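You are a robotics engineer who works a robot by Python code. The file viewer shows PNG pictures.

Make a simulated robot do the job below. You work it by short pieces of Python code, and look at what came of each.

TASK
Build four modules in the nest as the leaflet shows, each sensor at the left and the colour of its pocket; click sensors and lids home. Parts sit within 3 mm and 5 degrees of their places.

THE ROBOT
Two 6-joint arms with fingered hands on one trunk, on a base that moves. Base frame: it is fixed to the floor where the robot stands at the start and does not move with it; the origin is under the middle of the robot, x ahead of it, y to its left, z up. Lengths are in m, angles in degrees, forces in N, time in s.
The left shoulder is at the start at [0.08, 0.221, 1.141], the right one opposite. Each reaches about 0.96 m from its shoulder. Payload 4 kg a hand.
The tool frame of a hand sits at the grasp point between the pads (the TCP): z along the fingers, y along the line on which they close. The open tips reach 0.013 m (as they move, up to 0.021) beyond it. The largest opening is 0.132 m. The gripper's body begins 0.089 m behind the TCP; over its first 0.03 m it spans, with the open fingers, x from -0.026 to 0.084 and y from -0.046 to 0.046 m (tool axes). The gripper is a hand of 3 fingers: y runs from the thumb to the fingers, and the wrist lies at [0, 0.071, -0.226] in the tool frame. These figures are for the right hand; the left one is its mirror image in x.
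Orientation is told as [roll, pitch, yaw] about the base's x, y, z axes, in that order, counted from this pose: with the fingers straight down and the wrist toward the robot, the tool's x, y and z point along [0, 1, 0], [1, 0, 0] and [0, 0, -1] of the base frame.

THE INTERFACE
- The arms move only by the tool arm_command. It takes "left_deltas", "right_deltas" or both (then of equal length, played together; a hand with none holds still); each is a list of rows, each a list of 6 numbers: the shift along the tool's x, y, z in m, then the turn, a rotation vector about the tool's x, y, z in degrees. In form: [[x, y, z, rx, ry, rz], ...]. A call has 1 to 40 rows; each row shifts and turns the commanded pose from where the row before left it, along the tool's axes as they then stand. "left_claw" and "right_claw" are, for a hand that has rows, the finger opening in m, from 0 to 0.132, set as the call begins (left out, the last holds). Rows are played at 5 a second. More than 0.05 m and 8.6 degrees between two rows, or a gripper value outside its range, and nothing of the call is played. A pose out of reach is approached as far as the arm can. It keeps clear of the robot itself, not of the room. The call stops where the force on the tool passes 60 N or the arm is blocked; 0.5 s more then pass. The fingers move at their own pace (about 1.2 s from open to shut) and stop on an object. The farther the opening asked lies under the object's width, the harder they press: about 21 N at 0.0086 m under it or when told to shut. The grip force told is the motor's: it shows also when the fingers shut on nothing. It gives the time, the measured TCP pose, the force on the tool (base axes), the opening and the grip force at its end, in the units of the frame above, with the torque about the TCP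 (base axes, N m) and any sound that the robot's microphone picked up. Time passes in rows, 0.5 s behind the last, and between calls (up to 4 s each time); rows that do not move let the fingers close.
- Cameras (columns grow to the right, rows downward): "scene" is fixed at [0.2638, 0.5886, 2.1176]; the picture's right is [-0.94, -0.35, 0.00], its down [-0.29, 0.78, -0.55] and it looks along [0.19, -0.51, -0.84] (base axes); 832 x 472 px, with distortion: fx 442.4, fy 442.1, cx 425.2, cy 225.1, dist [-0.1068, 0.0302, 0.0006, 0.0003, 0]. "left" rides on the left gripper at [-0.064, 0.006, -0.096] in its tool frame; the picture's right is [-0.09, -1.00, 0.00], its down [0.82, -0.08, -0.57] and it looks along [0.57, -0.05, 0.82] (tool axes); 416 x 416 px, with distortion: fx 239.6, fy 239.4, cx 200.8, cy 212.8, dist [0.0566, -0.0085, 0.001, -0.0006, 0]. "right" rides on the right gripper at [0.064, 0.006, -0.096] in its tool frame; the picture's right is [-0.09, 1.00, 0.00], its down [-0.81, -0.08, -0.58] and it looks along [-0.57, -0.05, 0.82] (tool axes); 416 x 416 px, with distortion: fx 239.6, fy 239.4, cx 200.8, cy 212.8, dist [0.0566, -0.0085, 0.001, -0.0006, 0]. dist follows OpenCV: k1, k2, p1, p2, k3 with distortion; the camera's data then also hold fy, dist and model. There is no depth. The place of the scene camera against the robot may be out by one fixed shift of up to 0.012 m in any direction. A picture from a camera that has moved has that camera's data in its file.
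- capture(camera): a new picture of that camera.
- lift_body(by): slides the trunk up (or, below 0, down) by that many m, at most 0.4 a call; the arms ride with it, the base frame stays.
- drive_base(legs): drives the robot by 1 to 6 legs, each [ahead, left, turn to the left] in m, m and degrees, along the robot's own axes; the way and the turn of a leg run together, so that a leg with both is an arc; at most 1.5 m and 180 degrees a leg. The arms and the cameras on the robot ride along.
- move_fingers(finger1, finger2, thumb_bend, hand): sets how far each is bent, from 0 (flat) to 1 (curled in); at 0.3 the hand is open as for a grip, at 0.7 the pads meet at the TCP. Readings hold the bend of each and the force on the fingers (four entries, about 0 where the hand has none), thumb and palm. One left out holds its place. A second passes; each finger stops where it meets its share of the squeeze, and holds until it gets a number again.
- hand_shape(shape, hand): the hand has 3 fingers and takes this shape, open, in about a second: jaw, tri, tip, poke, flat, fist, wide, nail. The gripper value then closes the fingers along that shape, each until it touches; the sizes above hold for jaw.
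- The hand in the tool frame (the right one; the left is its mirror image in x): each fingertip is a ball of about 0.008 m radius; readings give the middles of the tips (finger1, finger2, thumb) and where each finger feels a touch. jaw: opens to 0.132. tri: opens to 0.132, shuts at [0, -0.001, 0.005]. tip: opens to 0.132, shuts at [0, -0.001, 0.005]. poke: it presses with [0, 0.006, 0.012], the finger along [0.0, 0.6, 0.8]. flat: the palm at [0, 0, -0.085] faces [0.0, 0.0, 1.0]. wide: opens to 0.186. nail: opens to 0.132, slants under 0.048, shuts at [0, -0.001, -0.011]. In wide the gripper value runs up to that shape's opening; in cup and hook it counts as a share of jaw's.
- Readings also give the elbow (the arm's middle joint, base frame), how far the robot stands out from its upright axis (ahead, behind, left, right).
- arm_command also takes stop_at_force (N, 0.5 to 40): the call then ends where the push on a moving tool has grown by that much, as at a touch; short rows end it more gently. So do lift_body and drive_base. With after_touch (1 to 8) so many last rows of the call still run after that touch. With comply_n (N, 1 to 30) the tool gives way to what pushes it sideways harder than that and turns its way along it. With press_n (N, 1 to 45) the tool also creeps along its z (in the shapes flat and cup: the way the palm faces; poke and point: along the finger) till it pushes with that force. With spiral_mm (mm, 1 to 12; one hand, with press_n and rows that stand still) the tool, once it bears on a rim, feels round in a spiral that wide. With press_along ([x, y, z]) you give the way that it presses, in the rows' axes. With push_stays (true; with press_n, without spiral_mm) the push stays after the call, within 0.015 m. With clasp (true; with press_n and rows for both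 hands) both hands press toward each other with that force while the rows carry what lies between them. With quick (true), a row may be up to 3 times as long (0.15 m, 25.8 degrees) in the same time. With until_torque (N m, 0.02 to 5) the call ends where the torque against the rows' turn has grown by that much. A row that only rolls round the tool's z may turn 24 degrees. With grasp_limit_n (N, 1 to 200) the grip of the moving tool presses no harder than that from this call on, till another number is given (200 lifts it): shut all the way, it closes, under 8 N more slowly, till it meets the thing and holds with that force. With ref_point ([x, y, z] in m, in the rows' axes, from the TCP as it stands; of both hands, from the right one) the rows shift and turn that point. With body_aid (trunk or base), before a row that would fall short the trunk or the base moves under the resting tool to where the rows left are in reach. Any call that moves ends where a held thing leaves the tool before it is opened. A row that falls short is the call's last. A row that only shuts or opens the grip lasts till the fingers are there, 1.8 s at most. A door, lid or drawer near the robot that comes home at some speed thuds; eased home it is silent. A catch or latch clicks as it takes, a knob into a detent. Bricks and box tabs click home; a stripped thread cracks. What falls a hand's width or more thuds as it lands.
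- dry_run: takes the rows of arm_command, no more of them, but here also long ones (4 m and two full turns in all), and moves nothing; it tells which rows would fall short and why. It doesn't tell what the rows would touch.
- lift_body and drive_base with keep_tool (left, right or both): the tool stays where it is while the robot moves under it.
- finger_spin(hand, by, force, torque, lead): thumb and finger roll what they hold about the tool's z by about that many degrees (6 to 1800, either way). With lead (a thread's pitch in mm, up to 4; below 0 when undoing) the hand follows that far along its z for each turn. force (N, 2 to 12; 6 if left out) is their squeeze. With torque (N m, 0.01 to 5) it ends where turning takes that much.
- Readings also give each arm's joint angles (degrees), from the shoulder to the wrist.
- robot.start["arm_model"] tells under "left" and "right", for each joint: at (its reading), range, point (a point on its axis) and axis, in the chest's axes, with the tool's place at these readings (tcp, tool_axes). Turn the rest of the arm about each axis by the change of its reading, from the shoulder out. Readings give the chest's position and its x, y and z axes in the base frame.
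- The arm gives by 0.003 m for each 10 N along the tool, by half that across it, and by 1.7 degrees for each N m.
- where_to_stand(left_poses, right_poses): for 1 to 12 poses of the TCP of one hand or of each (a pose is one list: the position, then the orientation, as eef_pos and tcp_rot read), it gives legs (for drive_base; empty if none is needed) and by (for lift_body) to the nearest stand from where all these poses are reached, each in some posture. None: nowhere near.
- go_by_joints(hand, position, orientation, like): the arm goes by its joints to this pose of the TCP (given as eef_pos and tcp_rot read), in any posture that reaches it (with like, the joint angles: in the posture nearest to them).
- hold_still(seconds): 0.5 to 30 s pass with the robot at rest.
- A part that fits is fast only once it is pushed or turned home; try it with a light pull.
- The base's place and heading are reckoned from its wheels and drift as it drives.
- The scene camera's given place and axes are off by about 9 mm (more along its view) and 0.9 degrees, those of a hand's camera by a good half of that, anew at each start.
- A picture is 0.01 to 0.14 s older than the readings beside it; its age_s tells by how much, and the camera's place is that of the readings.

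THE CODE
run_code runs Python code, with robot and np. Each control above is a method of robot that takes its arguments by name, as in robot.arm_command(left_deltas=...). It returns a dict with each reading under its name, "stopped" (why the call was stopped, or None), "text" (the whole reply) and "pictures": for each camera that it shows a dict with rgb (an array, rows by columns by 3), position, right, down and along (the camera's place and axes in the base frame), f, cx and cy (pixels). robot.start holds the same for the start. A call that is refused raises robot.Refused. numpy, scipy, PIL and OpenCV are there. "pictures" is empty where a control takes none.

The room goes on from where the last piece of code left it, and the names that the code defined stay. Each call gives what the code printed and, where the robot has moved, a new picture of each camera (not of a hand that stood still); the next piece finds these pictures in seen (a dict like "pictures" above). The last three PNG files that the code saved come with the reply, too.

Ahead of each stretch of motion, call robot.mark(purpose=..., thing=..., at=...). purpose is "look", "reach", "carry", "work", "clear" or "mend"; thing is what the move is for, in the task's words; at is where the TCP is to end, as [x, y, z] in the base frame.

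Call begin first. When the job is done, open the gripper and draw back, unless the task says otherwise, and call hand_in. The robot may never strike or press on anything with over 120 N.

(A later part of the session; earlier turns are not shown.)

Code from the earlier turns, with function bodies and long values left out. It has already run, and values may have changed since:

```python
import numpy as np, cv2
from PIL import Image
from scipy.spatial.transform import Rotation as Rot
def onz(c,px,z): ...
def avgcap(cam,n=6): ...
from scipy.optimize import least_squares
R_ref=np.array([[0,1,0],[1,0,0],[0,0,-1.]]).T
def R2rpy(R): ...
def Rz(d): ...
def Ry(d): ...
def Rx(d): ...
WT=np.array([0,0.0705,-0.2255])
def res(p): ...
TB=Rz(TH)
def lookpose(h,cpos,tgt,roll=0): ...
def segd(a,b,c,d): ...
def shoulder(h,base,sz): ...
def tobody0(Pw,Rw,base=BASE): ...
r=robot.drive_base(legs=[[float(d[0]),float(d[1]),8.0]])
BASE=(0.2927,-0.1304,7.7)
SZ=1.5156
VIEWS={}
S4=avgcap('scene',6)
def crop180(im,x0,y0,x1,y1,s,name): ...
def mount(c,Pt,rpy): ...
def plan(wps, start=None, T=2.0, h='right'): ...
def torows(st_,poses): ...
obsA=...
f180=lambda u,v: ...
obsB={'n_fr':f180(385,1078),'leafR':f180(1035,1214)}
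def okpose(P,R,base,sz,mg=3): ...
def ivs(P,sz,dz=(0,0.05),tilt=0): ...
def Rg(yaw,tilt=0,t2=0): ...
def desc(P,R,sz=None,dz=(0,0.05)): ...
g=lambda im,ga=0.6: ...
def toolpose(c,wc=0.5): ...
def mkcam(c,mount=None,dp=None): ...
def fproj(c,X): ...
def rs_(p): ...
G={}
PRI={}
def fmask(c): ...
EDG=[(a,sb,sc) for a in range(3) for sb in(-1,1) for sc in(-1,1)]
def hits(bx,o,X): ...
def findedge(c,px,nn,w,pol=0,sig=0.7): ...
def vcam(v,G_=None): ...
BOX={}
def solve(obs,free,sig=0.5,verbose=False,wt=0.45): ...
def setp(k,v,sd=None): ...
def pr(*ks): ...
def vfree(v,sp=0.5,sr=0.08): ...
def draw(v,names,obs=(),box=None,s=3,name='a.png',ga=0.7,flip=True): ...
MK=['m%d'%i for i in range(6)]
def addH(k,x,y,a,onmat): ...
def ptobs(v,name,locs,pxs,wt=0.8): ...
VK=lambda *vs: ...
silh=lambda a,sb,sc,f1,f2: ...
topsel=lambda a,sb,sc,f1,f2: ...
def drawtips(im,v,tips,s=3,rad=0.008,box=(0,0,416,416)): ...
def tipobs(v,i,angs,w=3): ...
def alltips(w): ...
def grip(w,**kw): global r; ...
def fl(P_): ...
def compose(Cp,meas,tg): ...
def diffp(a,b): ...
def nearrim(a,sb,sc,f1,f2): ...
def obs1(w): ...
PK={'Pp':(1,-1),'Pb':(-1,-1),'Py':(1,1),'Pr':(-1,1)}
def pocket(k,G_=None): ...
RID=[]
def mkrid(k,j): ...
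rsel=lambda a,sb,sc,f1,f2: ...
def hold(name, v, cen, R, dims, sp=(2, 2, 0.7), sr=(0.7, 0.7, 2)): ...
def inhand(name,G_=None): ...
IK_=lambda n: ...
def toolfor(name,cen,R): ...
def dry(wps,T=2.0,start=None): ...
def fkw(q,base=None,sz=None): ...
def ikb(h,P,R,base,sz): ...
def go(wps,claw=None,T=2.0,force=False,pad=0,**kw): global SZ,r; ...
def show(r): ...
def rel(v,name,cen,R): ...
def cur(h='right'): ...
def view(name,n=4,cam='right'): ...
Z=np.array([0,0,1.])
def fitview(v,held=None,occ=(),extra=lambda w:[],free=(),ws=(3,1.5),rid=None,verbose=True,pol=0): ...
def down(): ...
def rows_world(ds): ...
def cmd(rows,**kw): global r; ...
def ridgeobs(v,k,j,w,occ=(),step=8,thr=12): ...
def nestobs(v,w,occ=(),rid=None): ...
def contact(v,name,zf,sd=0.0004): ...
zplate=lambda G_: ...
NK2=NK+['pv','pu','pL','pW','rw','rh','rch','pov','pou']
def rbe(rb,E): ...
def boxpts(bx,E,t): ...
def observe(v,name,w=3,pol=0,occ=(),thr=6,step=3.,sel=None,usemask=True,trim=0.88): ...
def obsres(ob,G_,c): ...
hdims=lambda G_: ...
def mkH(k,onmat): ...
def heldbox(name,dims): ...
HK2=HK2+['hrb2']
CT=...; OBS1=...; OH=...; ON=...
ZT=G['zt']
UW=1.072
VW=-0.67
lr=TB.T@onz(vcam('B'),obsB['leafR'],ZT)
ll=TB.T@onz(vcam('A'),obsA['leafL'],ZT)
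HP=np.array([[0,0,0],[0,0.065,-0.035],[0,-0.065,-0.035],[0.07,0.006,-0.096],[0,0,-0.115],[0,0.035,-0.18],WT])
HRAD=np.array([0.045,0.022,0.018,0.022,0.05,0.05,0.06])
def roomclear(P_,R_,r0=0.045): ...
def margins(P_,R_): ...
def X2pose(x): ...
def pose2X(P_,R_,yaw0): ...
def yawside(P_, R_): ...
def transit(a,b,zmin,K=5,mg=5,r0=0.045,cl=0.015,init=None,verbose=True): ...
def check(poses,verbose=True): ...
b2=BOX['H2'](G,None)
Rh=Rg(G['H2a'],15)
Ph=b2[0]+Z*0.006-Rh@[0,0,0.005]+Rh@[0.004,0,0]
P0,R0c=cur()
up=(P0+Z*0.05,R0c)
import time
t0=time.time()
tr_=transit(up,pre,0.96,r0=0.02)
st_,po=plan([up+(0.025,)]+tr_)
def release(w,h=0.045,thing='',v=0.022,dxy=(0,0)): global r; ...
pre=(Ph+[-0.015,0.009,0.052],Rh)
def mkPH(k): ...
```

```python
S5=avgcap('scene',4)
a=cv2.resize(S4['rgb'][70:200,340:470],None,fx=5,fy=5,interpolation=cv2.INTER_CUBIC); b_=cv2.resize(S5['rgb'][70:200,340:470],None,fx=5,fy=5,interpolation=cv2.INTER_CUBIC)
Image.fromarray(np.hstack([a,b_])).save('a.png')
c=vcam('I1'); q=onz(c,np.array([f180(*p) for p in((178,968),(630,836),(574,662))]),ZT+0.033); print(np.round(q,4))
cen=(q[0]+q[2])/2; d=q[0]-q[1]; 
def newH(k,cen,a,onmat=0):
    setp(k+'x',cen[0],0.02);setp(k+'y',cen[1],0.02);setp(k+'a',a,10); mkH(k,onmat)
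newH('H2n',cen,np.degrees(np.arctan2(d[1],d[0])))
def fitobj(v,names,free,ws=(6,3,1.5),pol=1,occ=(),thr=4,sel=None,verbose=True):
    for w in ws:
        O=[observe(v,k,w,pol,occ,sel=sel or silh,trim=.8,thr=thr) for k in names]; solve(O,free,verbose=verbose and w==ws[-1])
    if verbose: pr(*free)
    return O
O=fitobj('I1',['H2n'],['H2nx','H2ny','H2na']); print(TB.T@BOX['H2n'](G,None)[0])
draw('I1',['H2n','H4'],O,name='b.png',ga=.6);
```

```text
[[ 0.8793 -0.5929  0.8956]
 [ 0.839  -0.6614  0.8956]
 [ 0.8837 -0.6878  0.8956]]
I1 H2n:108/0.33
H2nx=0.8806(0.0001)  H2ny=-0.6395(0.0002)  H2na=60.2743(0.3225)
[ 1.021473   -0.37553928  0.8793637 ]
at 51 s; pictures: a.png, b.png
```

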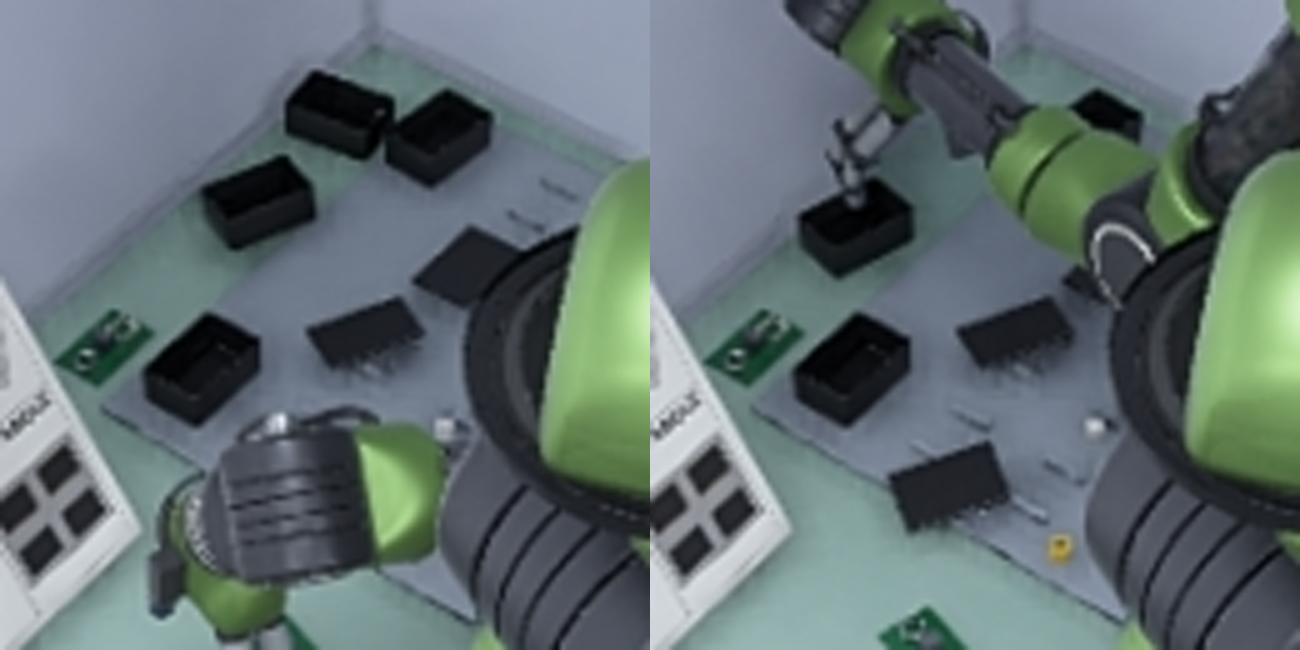

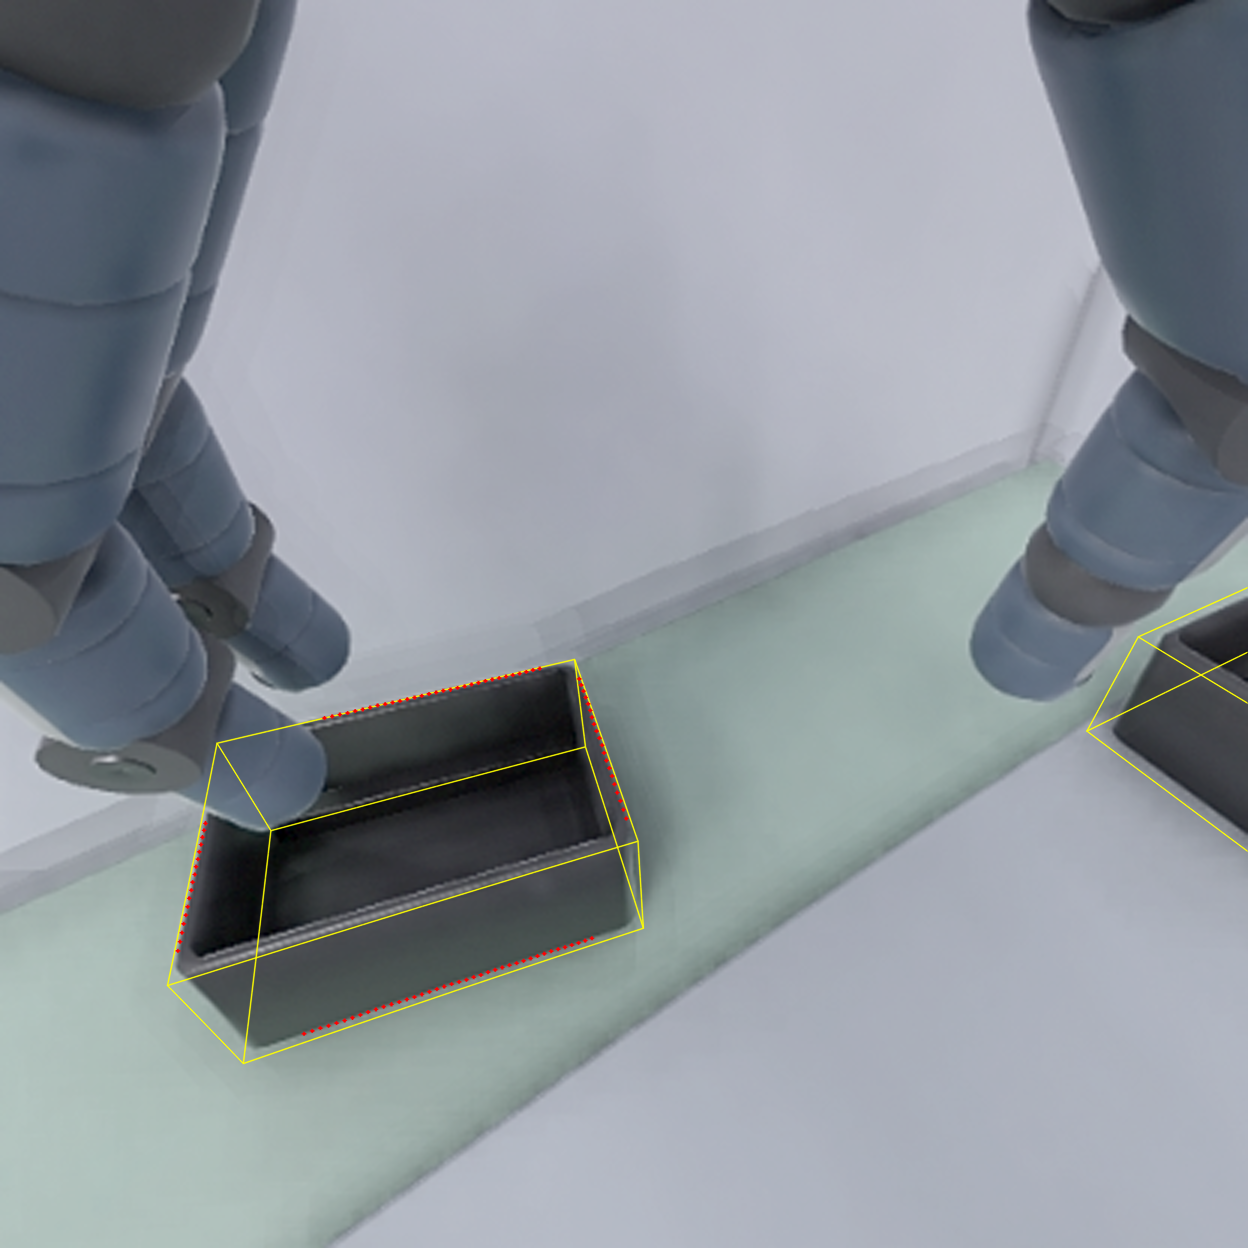

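```python
b2=BOX['H2n'](G,None); Rh=Rg(G['H2na'],15); Ph=b2[0]+Z*0.006-Rh@[0,0,0.005]
robot.mark(purpose='reach',thing='second housing',at=fl(Ph))
go([(Ph+[-0.003,0.001,0.04],Rh,0.03),(Ph,Rh,0.018)],pad=1)
view('I2'); O=fitobj('I2',['H2n'],['H2nx','H2ny','H2na']); c=vcam('I2'); print(np.round(c['Rt'].T@(BOX['H2n'](G,None)[0]-c['Pt'])*1e3,1))
draw('I2',['H2n'],O,name='a.png',ga=.6);
```

```text
rows 6 margins [72 41 72 25 63 96 41] max step 3.8 room 0.023 q_end [ 32  21   0  63 -42 -78 -72]
t 52.8 stopped None | P [0.8785, -0.6368, 0.8919] rpy [-15.1, 0.2, 60.2] F [-0.1, 0.0, 0.5] M [-0.02, -0.01, 0.01] open 0.1028 grip 0.0 ff [0.1, 0.1, 0.0, 0.0, 0.1, 0.1]
   err mm/deg [-1.   2.   1.7] [-0.22  0.01 -0.07]
I2 H2n:118/0.21
H2nx=0.8812(0.0001)  H2ny=-0.6401(0.0001)  H2na=60.1238(0.2382)
[-0.7 -0.7 12.7]
at 53 s; pictures: scene, right, a.png
```

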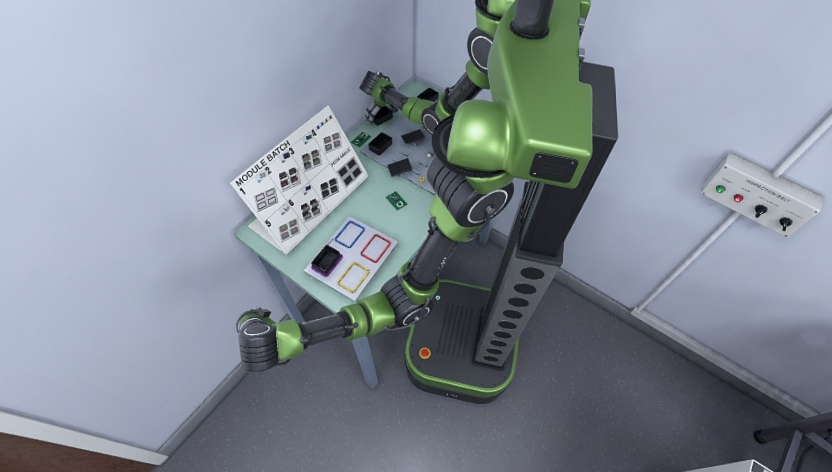

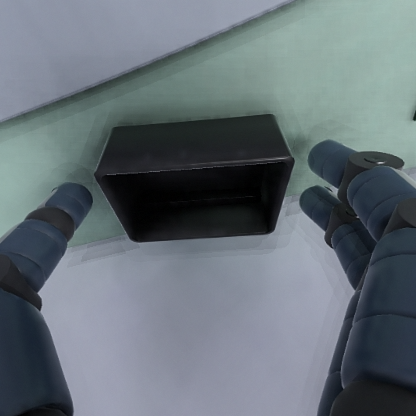

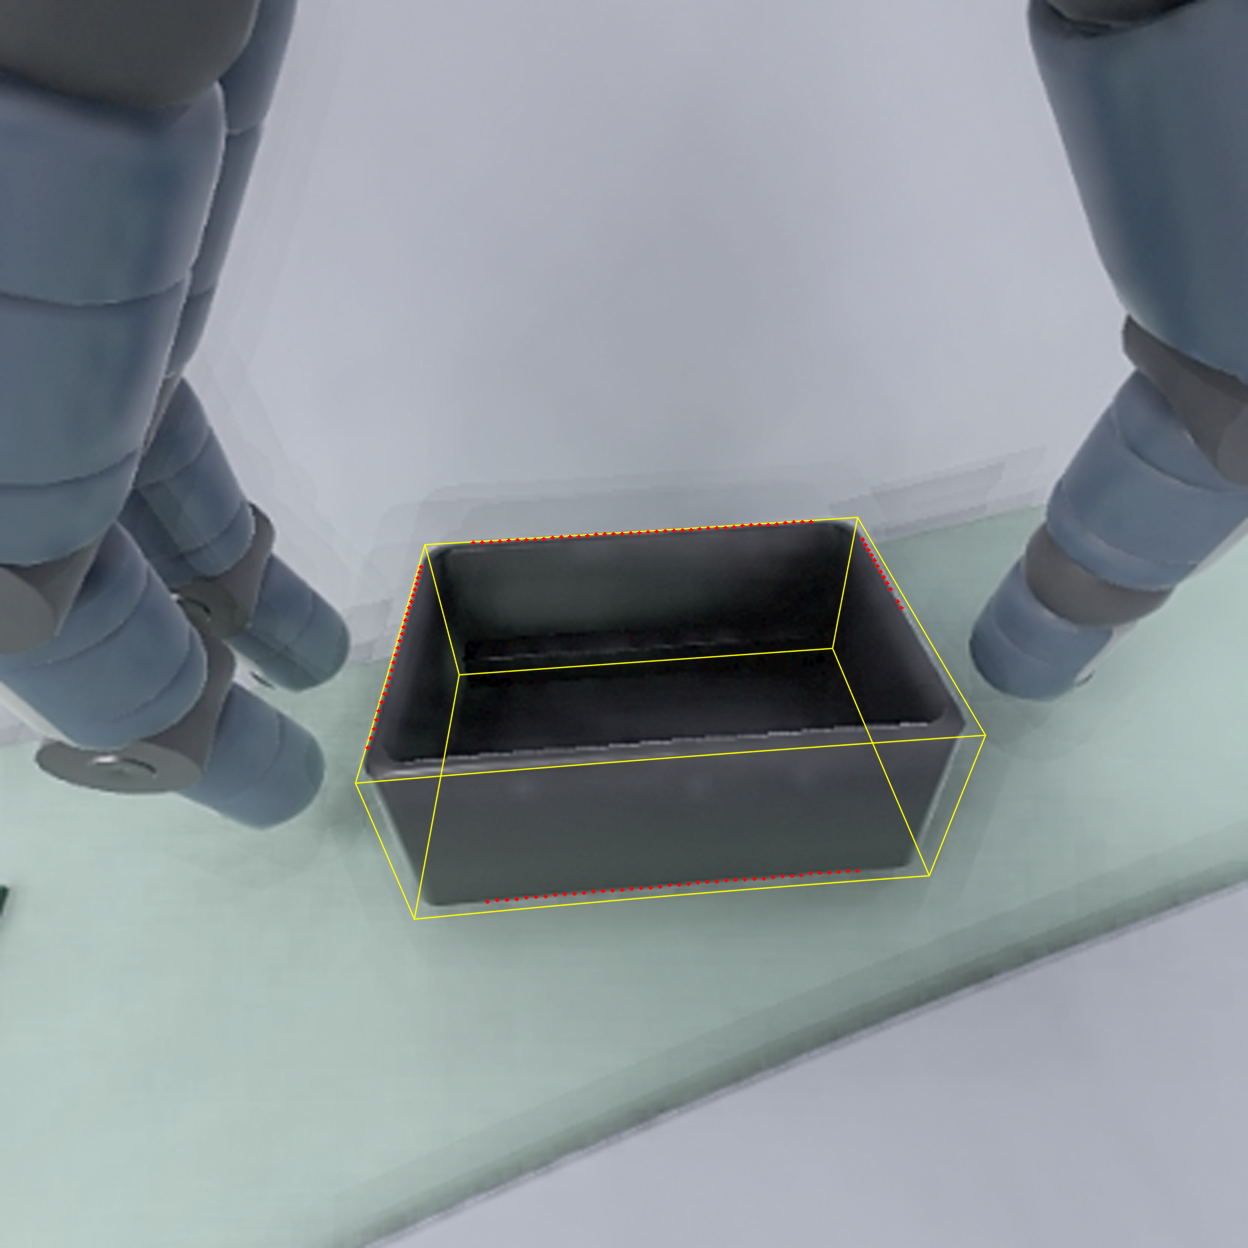

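```python
grip(0.0); view('I3')
b2=BOX['H2n'](G,None); hold('h2','I3',b2[0],b2[1],hdims)
STAT=OBS1+ON+OH+CT; SV=['A','B','C','D','E','F','G2','G3','G5']; SK=MK+HK2+NK2+IK_('h3')
for w in(3,1.5):
    NEW=[observe(v,'H2n',w,1,sel=silh,trim=.8,thr=4) for v in('I1','I2')]+nestobs('G6',w,['HPp'])+[observe('G6','HPp',w,1,RID,sel=lambda a,sb,sc,f1,f2:silh(a,sb,sc,f1,f2) and topsel(a,sb,sc,f1,f2),trim=.8)]
    NEW+=[tipobs('I2',0,np.arange(-120,0,10),w),tipobs('I2',1,np.arange(-120,0,10),w),tipobs('I2',2,np.arange(-10,120,10),w)]
    t0=time.time(); solve(STAT+NEW,SK+['H2nx','H2ny','H2na','HPpu','HPpv','HPpa']+VK(*SV,'G6','I1','I2'))
STAT+=NEW; SV+=['G6','I1','I2']; SK+=['H2nx','H2ny','H2na','HPpu','HPpv','HPpa']
print(time.time()-t0); pr(*MK);pr('zt','hL','hW','hH','hrb','hrb2','mat','HPpu','HPpv','HPpa');pr(*NK2)
b2=BOX['H2n'](G,None); hold('h2','I3',b2[0],b2[1],hdims); O=fitobj('I3',['h2'],IK_('h2'))
Pt_,Rt_=toolfor('h2',pocket('Pb')+Z*G['hH']/2,Rz(G['na']-180)); print(Pt_,R2rpy(Rt_))
P0,R0c=cur(); up=(P0+[-0.012,0.003,0.06],R0c); pre=(Pt_+[0,-0.01,0.055],Rt_)
tr_=transit(up,pre,0.965,K=6); wps=[up+(0.025,)]+tr_+[(Pt_+Z*0.02,Rt_,0.02)]
d,qs=dry(wps)
```

```text
t 54.5 stopped None | P [0.8784, -0.6369, 0.8917] rpy [-15.0, 0.2, 60.2] F [-0.2, 0.0, -0.7] M [-0.03, 0.0, 0.01] open 0.0746 grip 20.8 ff [11.0, 10.6, 0.0, 0.1, 21.5, 0.0]
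tips [[0.0114, 0.0469, 0.0046], [-0.0123, 0.0466, 0.0054], [-0.0005, -0.0461, 0.0033]]
5.210368871688843
m0=-0.3490(0.1030)  m1=-0.9542(0.1095)  m2=-0.5914(0.0987)  m3=-3.8747(0.3134)  m4=0.1378(0.3137)  m5=-1.5636(0.8889)
zt=0.8611(0.0011)  hL=0.0814(0.0004)  hW=0.0546(0.0003)  hH=0.0345(0.0006)  hrb=0.0013(0.0005)  hrb2=0.0038(0.0009)  mat=0.0049(0.0004)  HPpu=-0.1620(0.2870)  HPpv=-0.2187(0.4397)  HPpa=-0.0846(0.2475)
nx=0.7048(0.0004)  ny=-0.0035(0.0006)  na=80.1263(0.1109)  nL=0.2479(0.0008)  nW=0.1987(0.0006)  nH=0.0143(0.0005)  pv=0.1243(0.0004)  pu=0.1041(0.0004)  pL=0.0829(0.0005)  pW=0.0559(0.0004)  rw=0.0041(0.0002)  rh=0.0061(0.0004)  rch=0.0004(0.0004)  pov=0.0006(0.0003)  pou=-0.0003(0.0002)
I3 h2:118/0.10
h2_t0=0.2071(0.1210)  h2_t1=-0.3412(0.1419)  h2_t2=0.1660(0.1694)  h2_r0=-0.2227(0.4274)  h2_r1=0.3467(0.3911)  h2_r2=0.1452(0.3272)
[ 0.75088733 -0.07379298  0.90543076] [-14.81872343  -0.13727154 -99.89374173]
[[866, -635, 951, 60, 15, 0], [853, -562, 965, 37, 13, -8], [839, -511, 965, 16, 12, -25], [807, -446, 965, -11, 6, -37], [785, -342, 966, -41, -1, -36], [788, -235, 965, -63, 0, -25], [771, -162, 965, -79, 9, -10], [751, -84, 960, -100, 15, 0]]
rows 29 margins [75 16 34  5 64 41 45] max step 13.5 room 0.026 q_end [-18   8   0  87  40 -82 130]
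every row is in reach
right fingertips at the last pose, as now bent (base frame): [[0.753, -0.122, 0.919], [0.731, -0.118, 0.925], [0.759, -0.029, 0.923]]
at 55 s; pictures: scene, right
```

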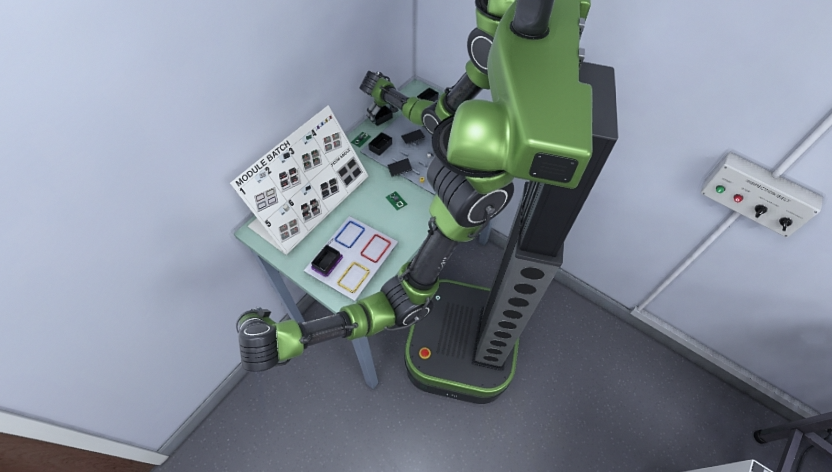

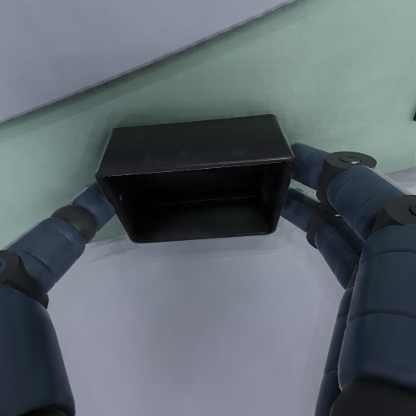

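```python
tr_=transit(up,pre,0.973,K=6,r0=0.06,cl=0.012)
robot.mark(purpose='carry',thing='second housing to the blue pocket',at=fl(Pt_))
go([up+(0.025,)]+tr_+[(Pt_+Z*0.02,Rt_,0.02)],pad=1)
view('J1'); draw('J1',RID+['h2','HPp'],name='a.png',ga=.7);
```

```text
[[866, -635, 951, 60, 15, 0], [838, -557, 973, 35, 12, -15], [811, -496, 973, 13, 11, -32], [784, -417, 973, -12, 7, -39], [770, -305, 973, -40, 0, -38], [771, -220, 973, -62, -2, -31], [762, -159, 973, -79, 7, -16], [751, -84, 960, -100, 15, 0]]
rows 30 margins [75 13 31  7 64 41 45] max step 14.3 room 0.026 q_end [-18   8   0  87  40 -82 130]
t 61.6 stopped None | P [0.7525, -0.0744, 0.9259] rpy [-14.9, -0.1, -99.8] F [0.0, 0.5, -0.3] M [0.0, 0.02, 0.0] open 0.0741 grip 21.4 ff [10.7, 10.7, 0.1, 0.0, 21.4, 0.0]
   err mm/deg [ 1.6 -0.6  0.5] [0.05 0.07 0.09]
at 62 s; pictures: scene, right, a.png
```

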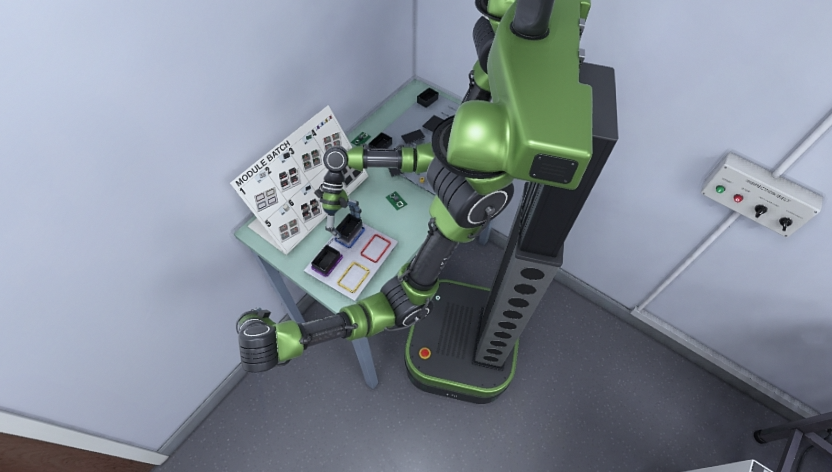

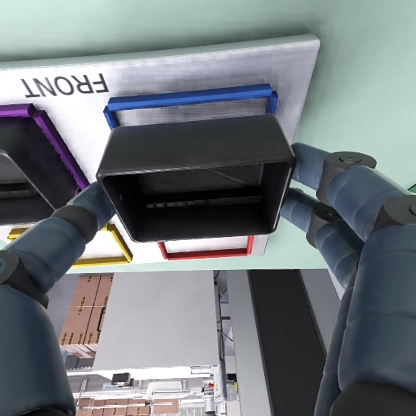

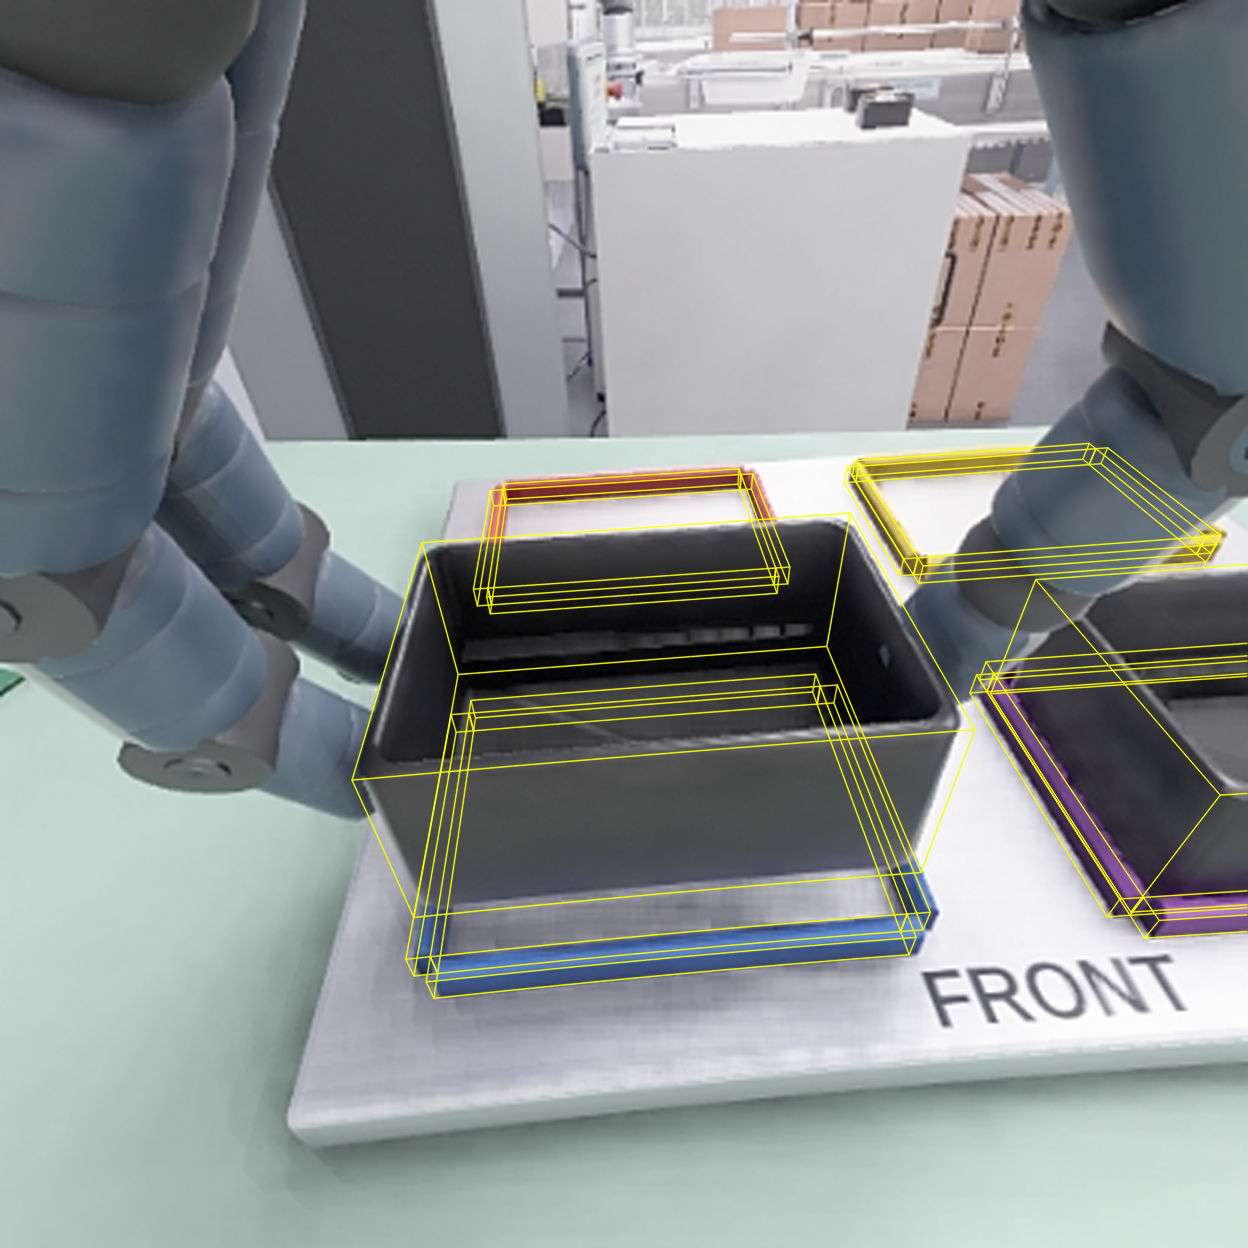

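```python
setp('nrb',0.001,0.0007); PRI['nH']=(0.0123,0.0006)
BOX['nest']=lambda G,c:(np.array([G['nx'],G['ny'],G['zt']+G['nH']/2]),Rz(G['na']),(G['nL']/2,G['nW']/2,G['nH']/2),G['nrb'])
def nestobs(v,w,occ=(),rid=None):
    return [observe(v,'nest',w,0,occ,sel=lambda a,sb,sc,f1,f2:silh(a,sb,sc,f1,f2) and topsel(a,sb,sc,f1,f2),step=8)]+[ridgeobs(v,k[:2],int(k[2]),w,occ) for k in (rid or RID)]
toprim=lambda a,sb,sc,f1,f2:silh(a,sb,sc,f1,f2) and topsel(a,sb,sc,f1,f2)
botsil=lambda a,sb,sc,f1,f2:silh(a,sb,sc,f1,f2) and not topsel(a,sb,sc,f1,f2)
STAT=[o for o in STAT if o and o['name']!='nest']+[nestobs(v,1.5,oc)[0] for v,oc in(('A',()),('B',()),('G6',['HPp']))]
for w in(3,1.5):
    NEW=nestobs('J1',w,['h2','HPp'])+[observe('J1','nest',w,0,sel=botsil,step=8,thr=2),observe('I3','h2',w,1,sel=silh,trim=.8,thr=4),contact('I3','h2',lambda G_:G_['zt'])]
    solve(STAT+NEW,SK+['nrb']+IK_('h2')+VK(*SV,'J1','I3'))
STAT+=NEW; SV+=['J1','I3']; SK+=['nrb']+IK_('h2')
pr(*MK);pr('zt','hL','hW','hH','hrb','hrb2','mat','HPpu','HPpv','HPpa');pr(*NK2,'nrb');pr(*IK_('h2'))
for v in SV: print(v,np.round([G[k] for k in vfree(v)],2),end='; ')
print(); rel('J1','h2',pocket('Pb')+Z*G['hH']/2,Rz(G['na']-180))
Oj=[observe('J1','h2',2,0,sel=silh,trim=.8,thr=4)]; e=obsres(Oj[0],G,vcam('J1'))
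for E in sorted(set(map(tuple,Oj[0]['E']))): print(E,np.round(np.median(e[(Oj[0]['E']==E).all(1)]),2))
draw('J1',['nest'],NEW+Oj,name='a.png',ga=.7);
```

```text
m0=-0.4047(0.0892)  m1=-0.9711(0.0947)  m2=-0.6239(0.0905)  m3=-3.9636(0.2827)  m4=0.0206(0.2843)  m5=-1.1374(0.5720)
zt=0.8614(0.0006)  hL=0.0813(0.0004)  hW=0.0546(0.0003)  hH=0.0343(0.0006)  hrb=0.0014(0.0005)  hrb2=0.0035(0.0009)  mat=0.0048(0.0004)  HPpu=-0.2185(0.2566)  HPpv=-0.0144(0.4271)  HPpa=-0.0744(0.2552)
nx=0.7050(0.0003)  ny=-0.0027(0.0004)  na=80.1558(0.0997)  nL=0.2491(0.0009)  nW=0.1993(0.0006)  nH=0.0135(0.0004)  pv=0.1242(0.0004)  pu=0.1041(0.0003)  pL=0.0832(0.0004)  pW=0.0561(0.0003)  rw=0.0041(0.0002)  rh=0.0062(0.0003)  rch=0.0004(0.0003)  pov=0.0003(0.0004)  pou=-0.0001(0.0002)  nrb=0.0017(0.0006)
h2_t0=0.2634(0.1716)  h2_t1=-0.4451(0.4225)  h2_t2=0.0735(0.5226)  h2_r0=-0.1394(0.4500)  h2_r1=0.3463(0.3934)  h2_r2=0.1476(0.3363)
A [-0.   -0.01  0.    0.3   0.16 -0.2 ]; B [ 0.01  0.   -0.    0.02  0.07  0.03]; C [ 0.   -0.03  0.03  0.23  0.25  0.19]; D [-0.01  0.03 -0.05 -0.22 -0.22 -0.04]; E [-0.01 -0.01  0.05 -0.01 -0.04  0.13]; F [ 0.    0.   -0.    0.   -0.   -0.09]; G2 [ 0.01 -0.01  0.    0.26  0.15 -0.03]; G3 [ 0.01  0.03 -0.   -0.23  0.36  0.45]; G5 [-0.    0.   -0.02 -0.08 -0.29 -0.06]; G6 [ 0.01  0.04 -0.01 -0.28  0.05 -0.7 ]; I1 [-0.   -0.02 -0.01  0.29 -0.25  0.37]; I2 [ 0.    0.   -0.   -0.29  0.25  0.27]; J1 [-0.    0.01  0.01  0.01 -0.51 -0.32]; I3 [-0. -0.  0.  0. -0.  0.]; 
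held - target [mm, target axes] [ 1.29  1.57 21.14] rot [0.01 0.07 0.02]
(np.int64(0), np.int64(-1), np.int64(1)) 0.49
(np.int64(0), np.int64(1), np.int64(-1)) -0.34
(np.int64(1), np.int64(1), np.int64(-1)) 0.24
(np.int64(1), np.int64(1), np.int64(1)) -0.08
at 62 s; pictures: a.png
```

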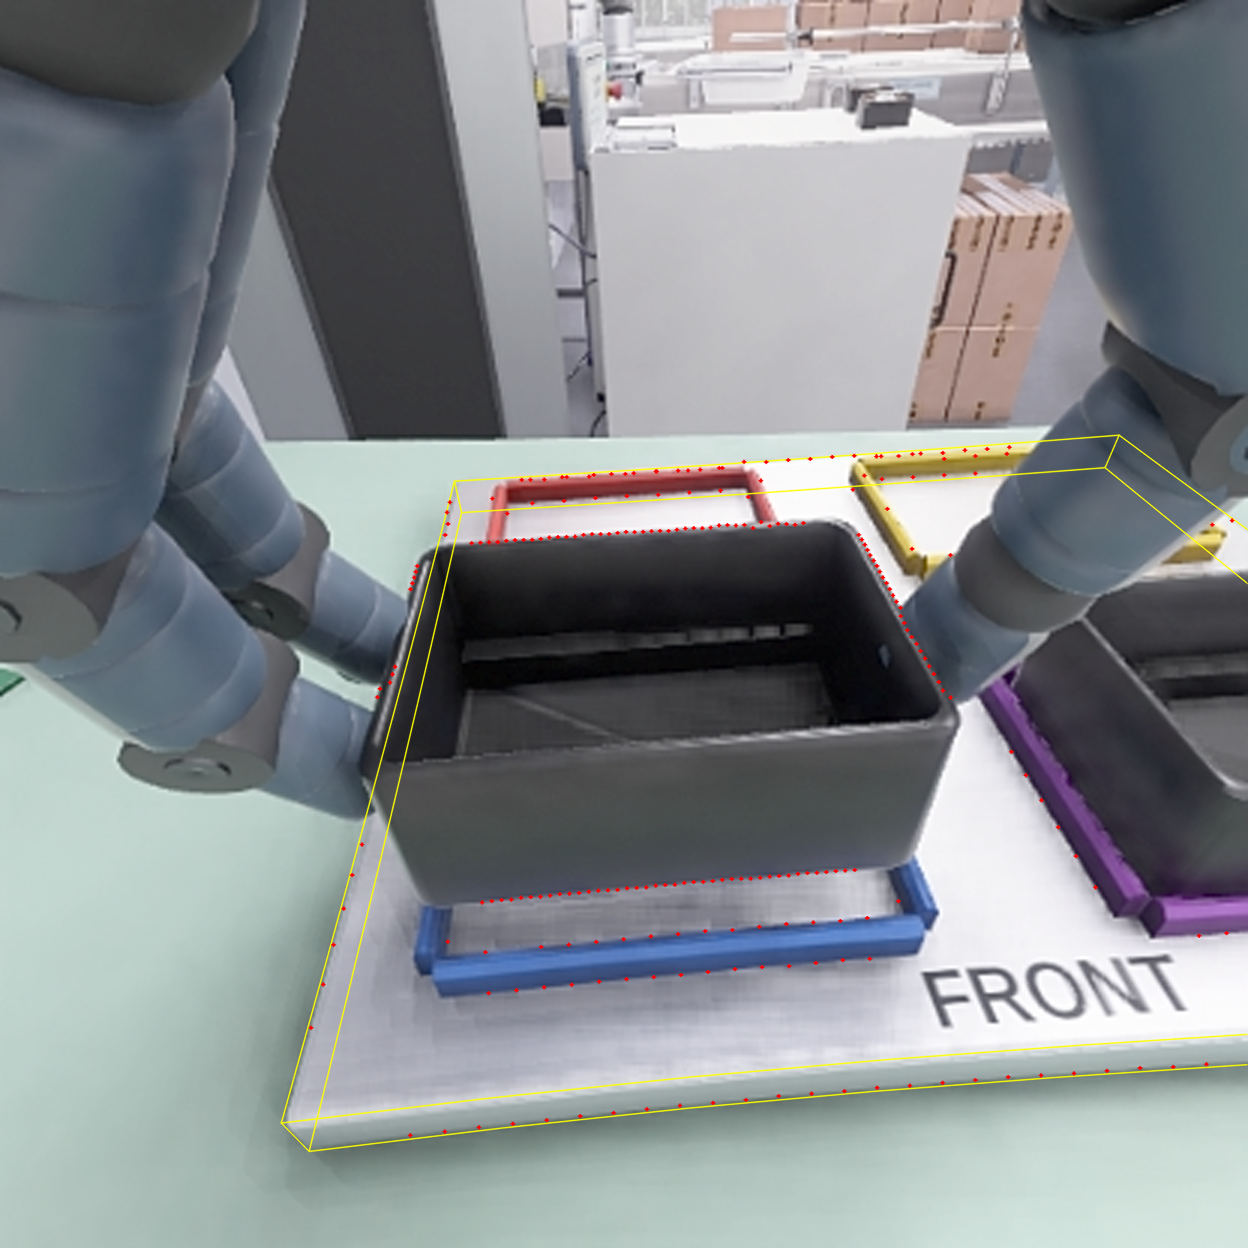

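```python
def settle(name,cen,R,N=7,n=6,**kw):
    # last millimetres: small sideways correction in the first row, light press downward
    Pt_,Rt_=toolfor(name,cen,R); P0,R0c=cur(); d=Pt_-P0; d[2]=0
    rows=torows((P0,R0c),[(P0+d,Rt_)])+[[0.]*6]*(n-1)
    print('corr mm',np.round(d*1e3,2),'to go %.1f'%((P0-Pt_)[2]*1e3))
    return cmd(rows,press_n=N,press_along=down(),**kw)
tgt=(pocket('Pb')+Z*G['hH']/2,Rz(G['na']-180))
Pt_,Rt_=toolfor('h2',*tgt)
go([(Pt_+Z*0.009,Rt_,0.008)],T=1)
view('J2'); fitview('J2','h2',['HPp'],verbose=False); rel('J2','h2',*tgt)
settle('h2',*tgt)
view('J3'); O=fitview('J3','h2',['HPp'],verbose=False); rel('J3','h2',*tgt)
draw('J3',[],O,name='a.png',ga=.7);
```

```text
rows 3 margins [89 75 61 33 66 43 83] max step 1.0 room 0.060 q_end [-18   9   0  85  40 -81 128]
t 62.5 stopped None | P [0.7509, -0.0725, 0.9141] rpy [-14.9, 0.0, -99.8] F [0.3, -0.1, 0.1] M [-0.01, -0.01, 0.0] open 0.0741 grip 21.2 ff [10.6, 10.6, 0.1, 0.0, 21.4, 0.0]
   err mm/deg [-0.1  0.7  0.3] [ 0.13 -0.03  0.07]
J2 dp [-0.02 -0.03  0.    0.36 -0.55 -0.23]
held - target [mm, target axes] [ 0.28 -0.06  9.59] rot [0.04 0.15 0.07]
corr mm [0.12 0.29 0.  ] to go 9.6
t 64.1 stopped None | P [0.7512, -0.073, 0.9047] rpy [-14.8, -0.3, -99.9] F [-2.0, 0.1, 9.0] M [-0.12, 0.04, -0.04] open 0.0742 grip 21.1 ff [11.3, 11.5, 0.0, 0.0, 22.0, 0.0]
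J3 dp [ 0.03 -0.05  0.04  0.4  -0.07 -0.85]
held - target [mm, target axes] [-0.27  0.54 -0.34] rot [ 0.1 -0.1 -0. ]
at 64 s; pictures: scene, right, a.png
```

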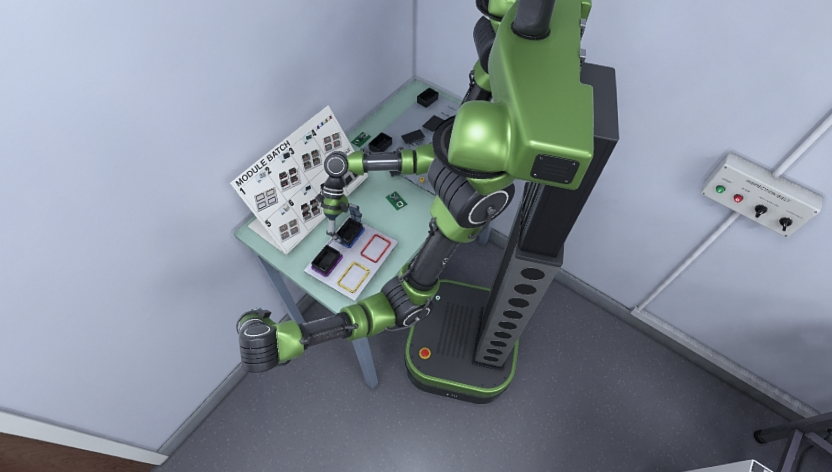

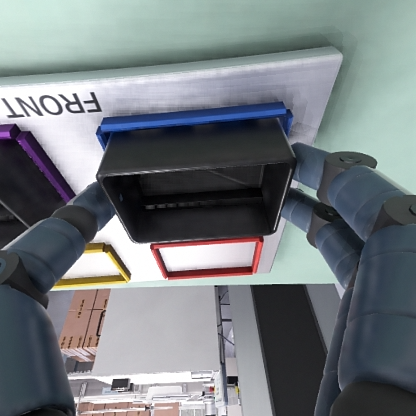

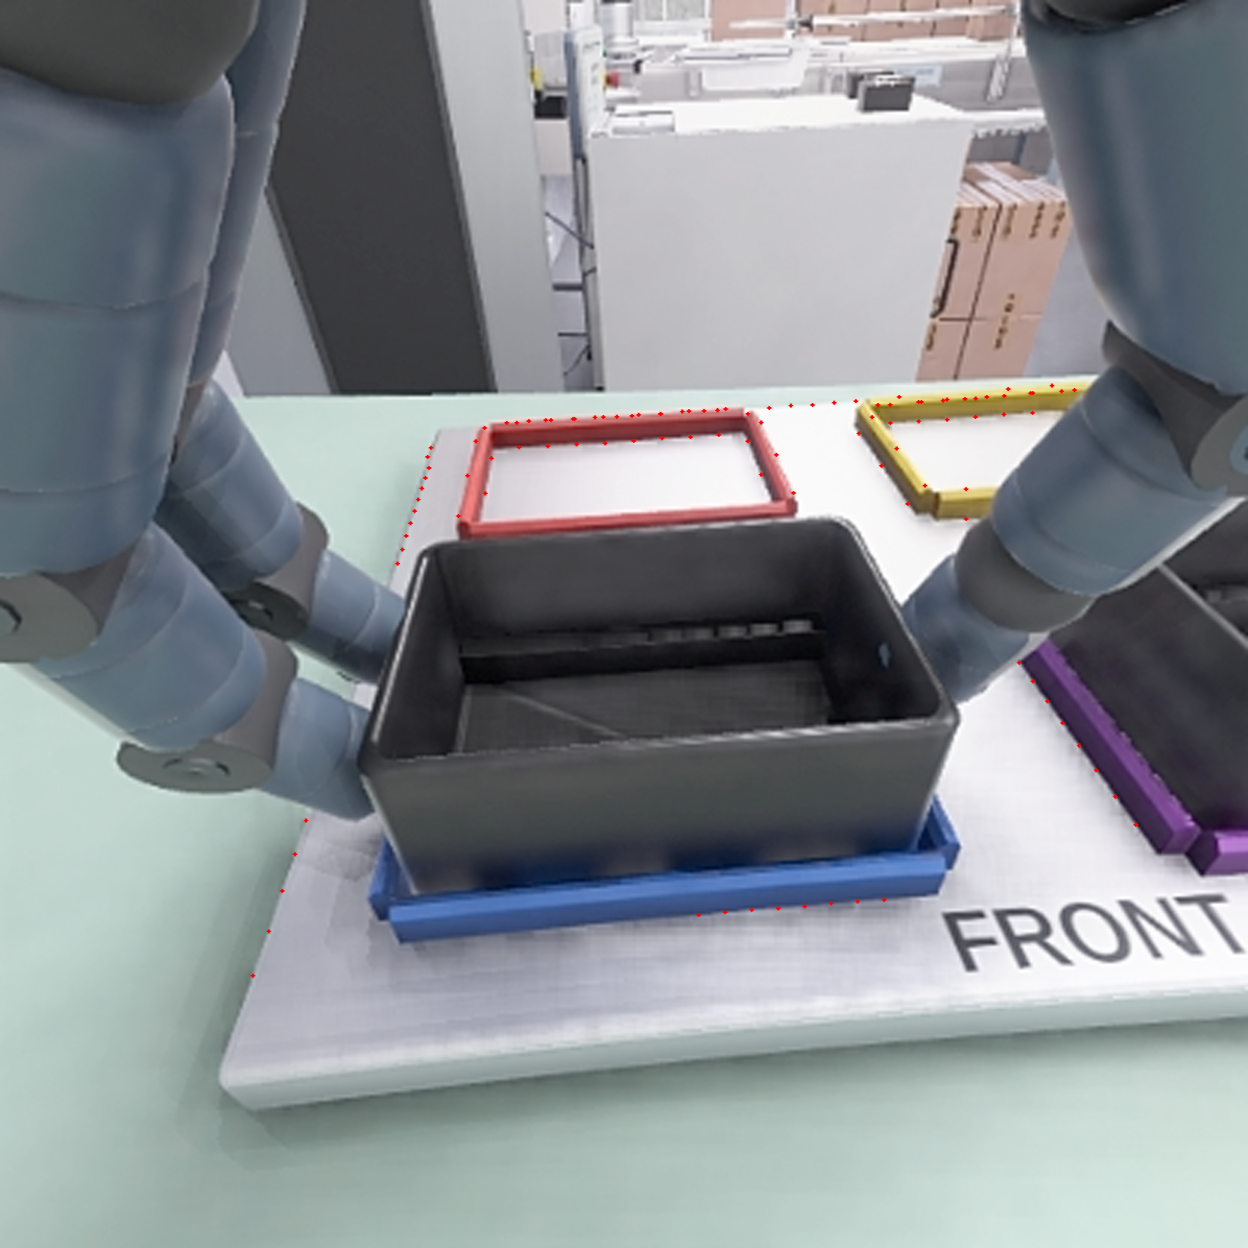

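```python
ZT=G['zt']
release(0.088,0.045,'second housing')
view('J4')
b1=BOX['H1'](G,None); Rh=Rg(G['H1a']-180,-5); Ph=b1[0]+Z*0.006-Rh@[0,0,0.005]
robot.mark(purpose='reach',thing='third housing',at=fl(Ph))
go(transit(cur(),(Ph+[-0.003,0.008,0.05],Rh),0.95,r0=0.02),claw=0.104)
view('K1'); draw('J4',['HPb','HPp'],name='a.png',ga=.7);draw('K1',['H1'],name='b.png',ga=.6);
```

```text
rows 4 margins [89 75 56 30 65 40 82] max step 2.6 room 0.059 q_end [-18   9   0  91  40 -85 132]
t 66.4 stopped None | P [0.7501, -0.0741, 0.9467] rpy [-14.9, -0.2, -99.8] F [0.1, 0.6, -0.8] M [-0.02, 0.02, -0.02] open 0.0865 grip 0.1 ff [0.1, 0.0, 0.0, 0.0, 0.0, 0.0]
[[750, -75, 946, -100, 15, 0], [761, -142, 950, -101, 12, 0], [773, -210, 950, -102, 8, 0], [782, -279, 950, -103, 5, 0], [786, -347, 953, -104, 1, 0], [800, -411, 950, -104, -2, 0], [815, -475, 944, -105, -5, 0]]
rows 12 margins [71 23 45 13 70 41 99] max step 5.9 room 0.016 q_end [  36    7    0   93   41 -102   84]
t 69.9 stopped None | P [0.8125, -0.473, 0.9454] rpy [5.1, 0.1, -105.4] F [1.1, 0.0, 0.0] M [0.01, -0.03, 0.0] open 0.1041 grip 0.1 ff [0.1, 0.0, 0.0, 0.0, 0.1, 0.1]
   err mm/deg [-2.4  2.1  1.1] [ 0.07 -0.12 -0.26]
at 70 s; pictures: scene, right, a.png, b.png
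```

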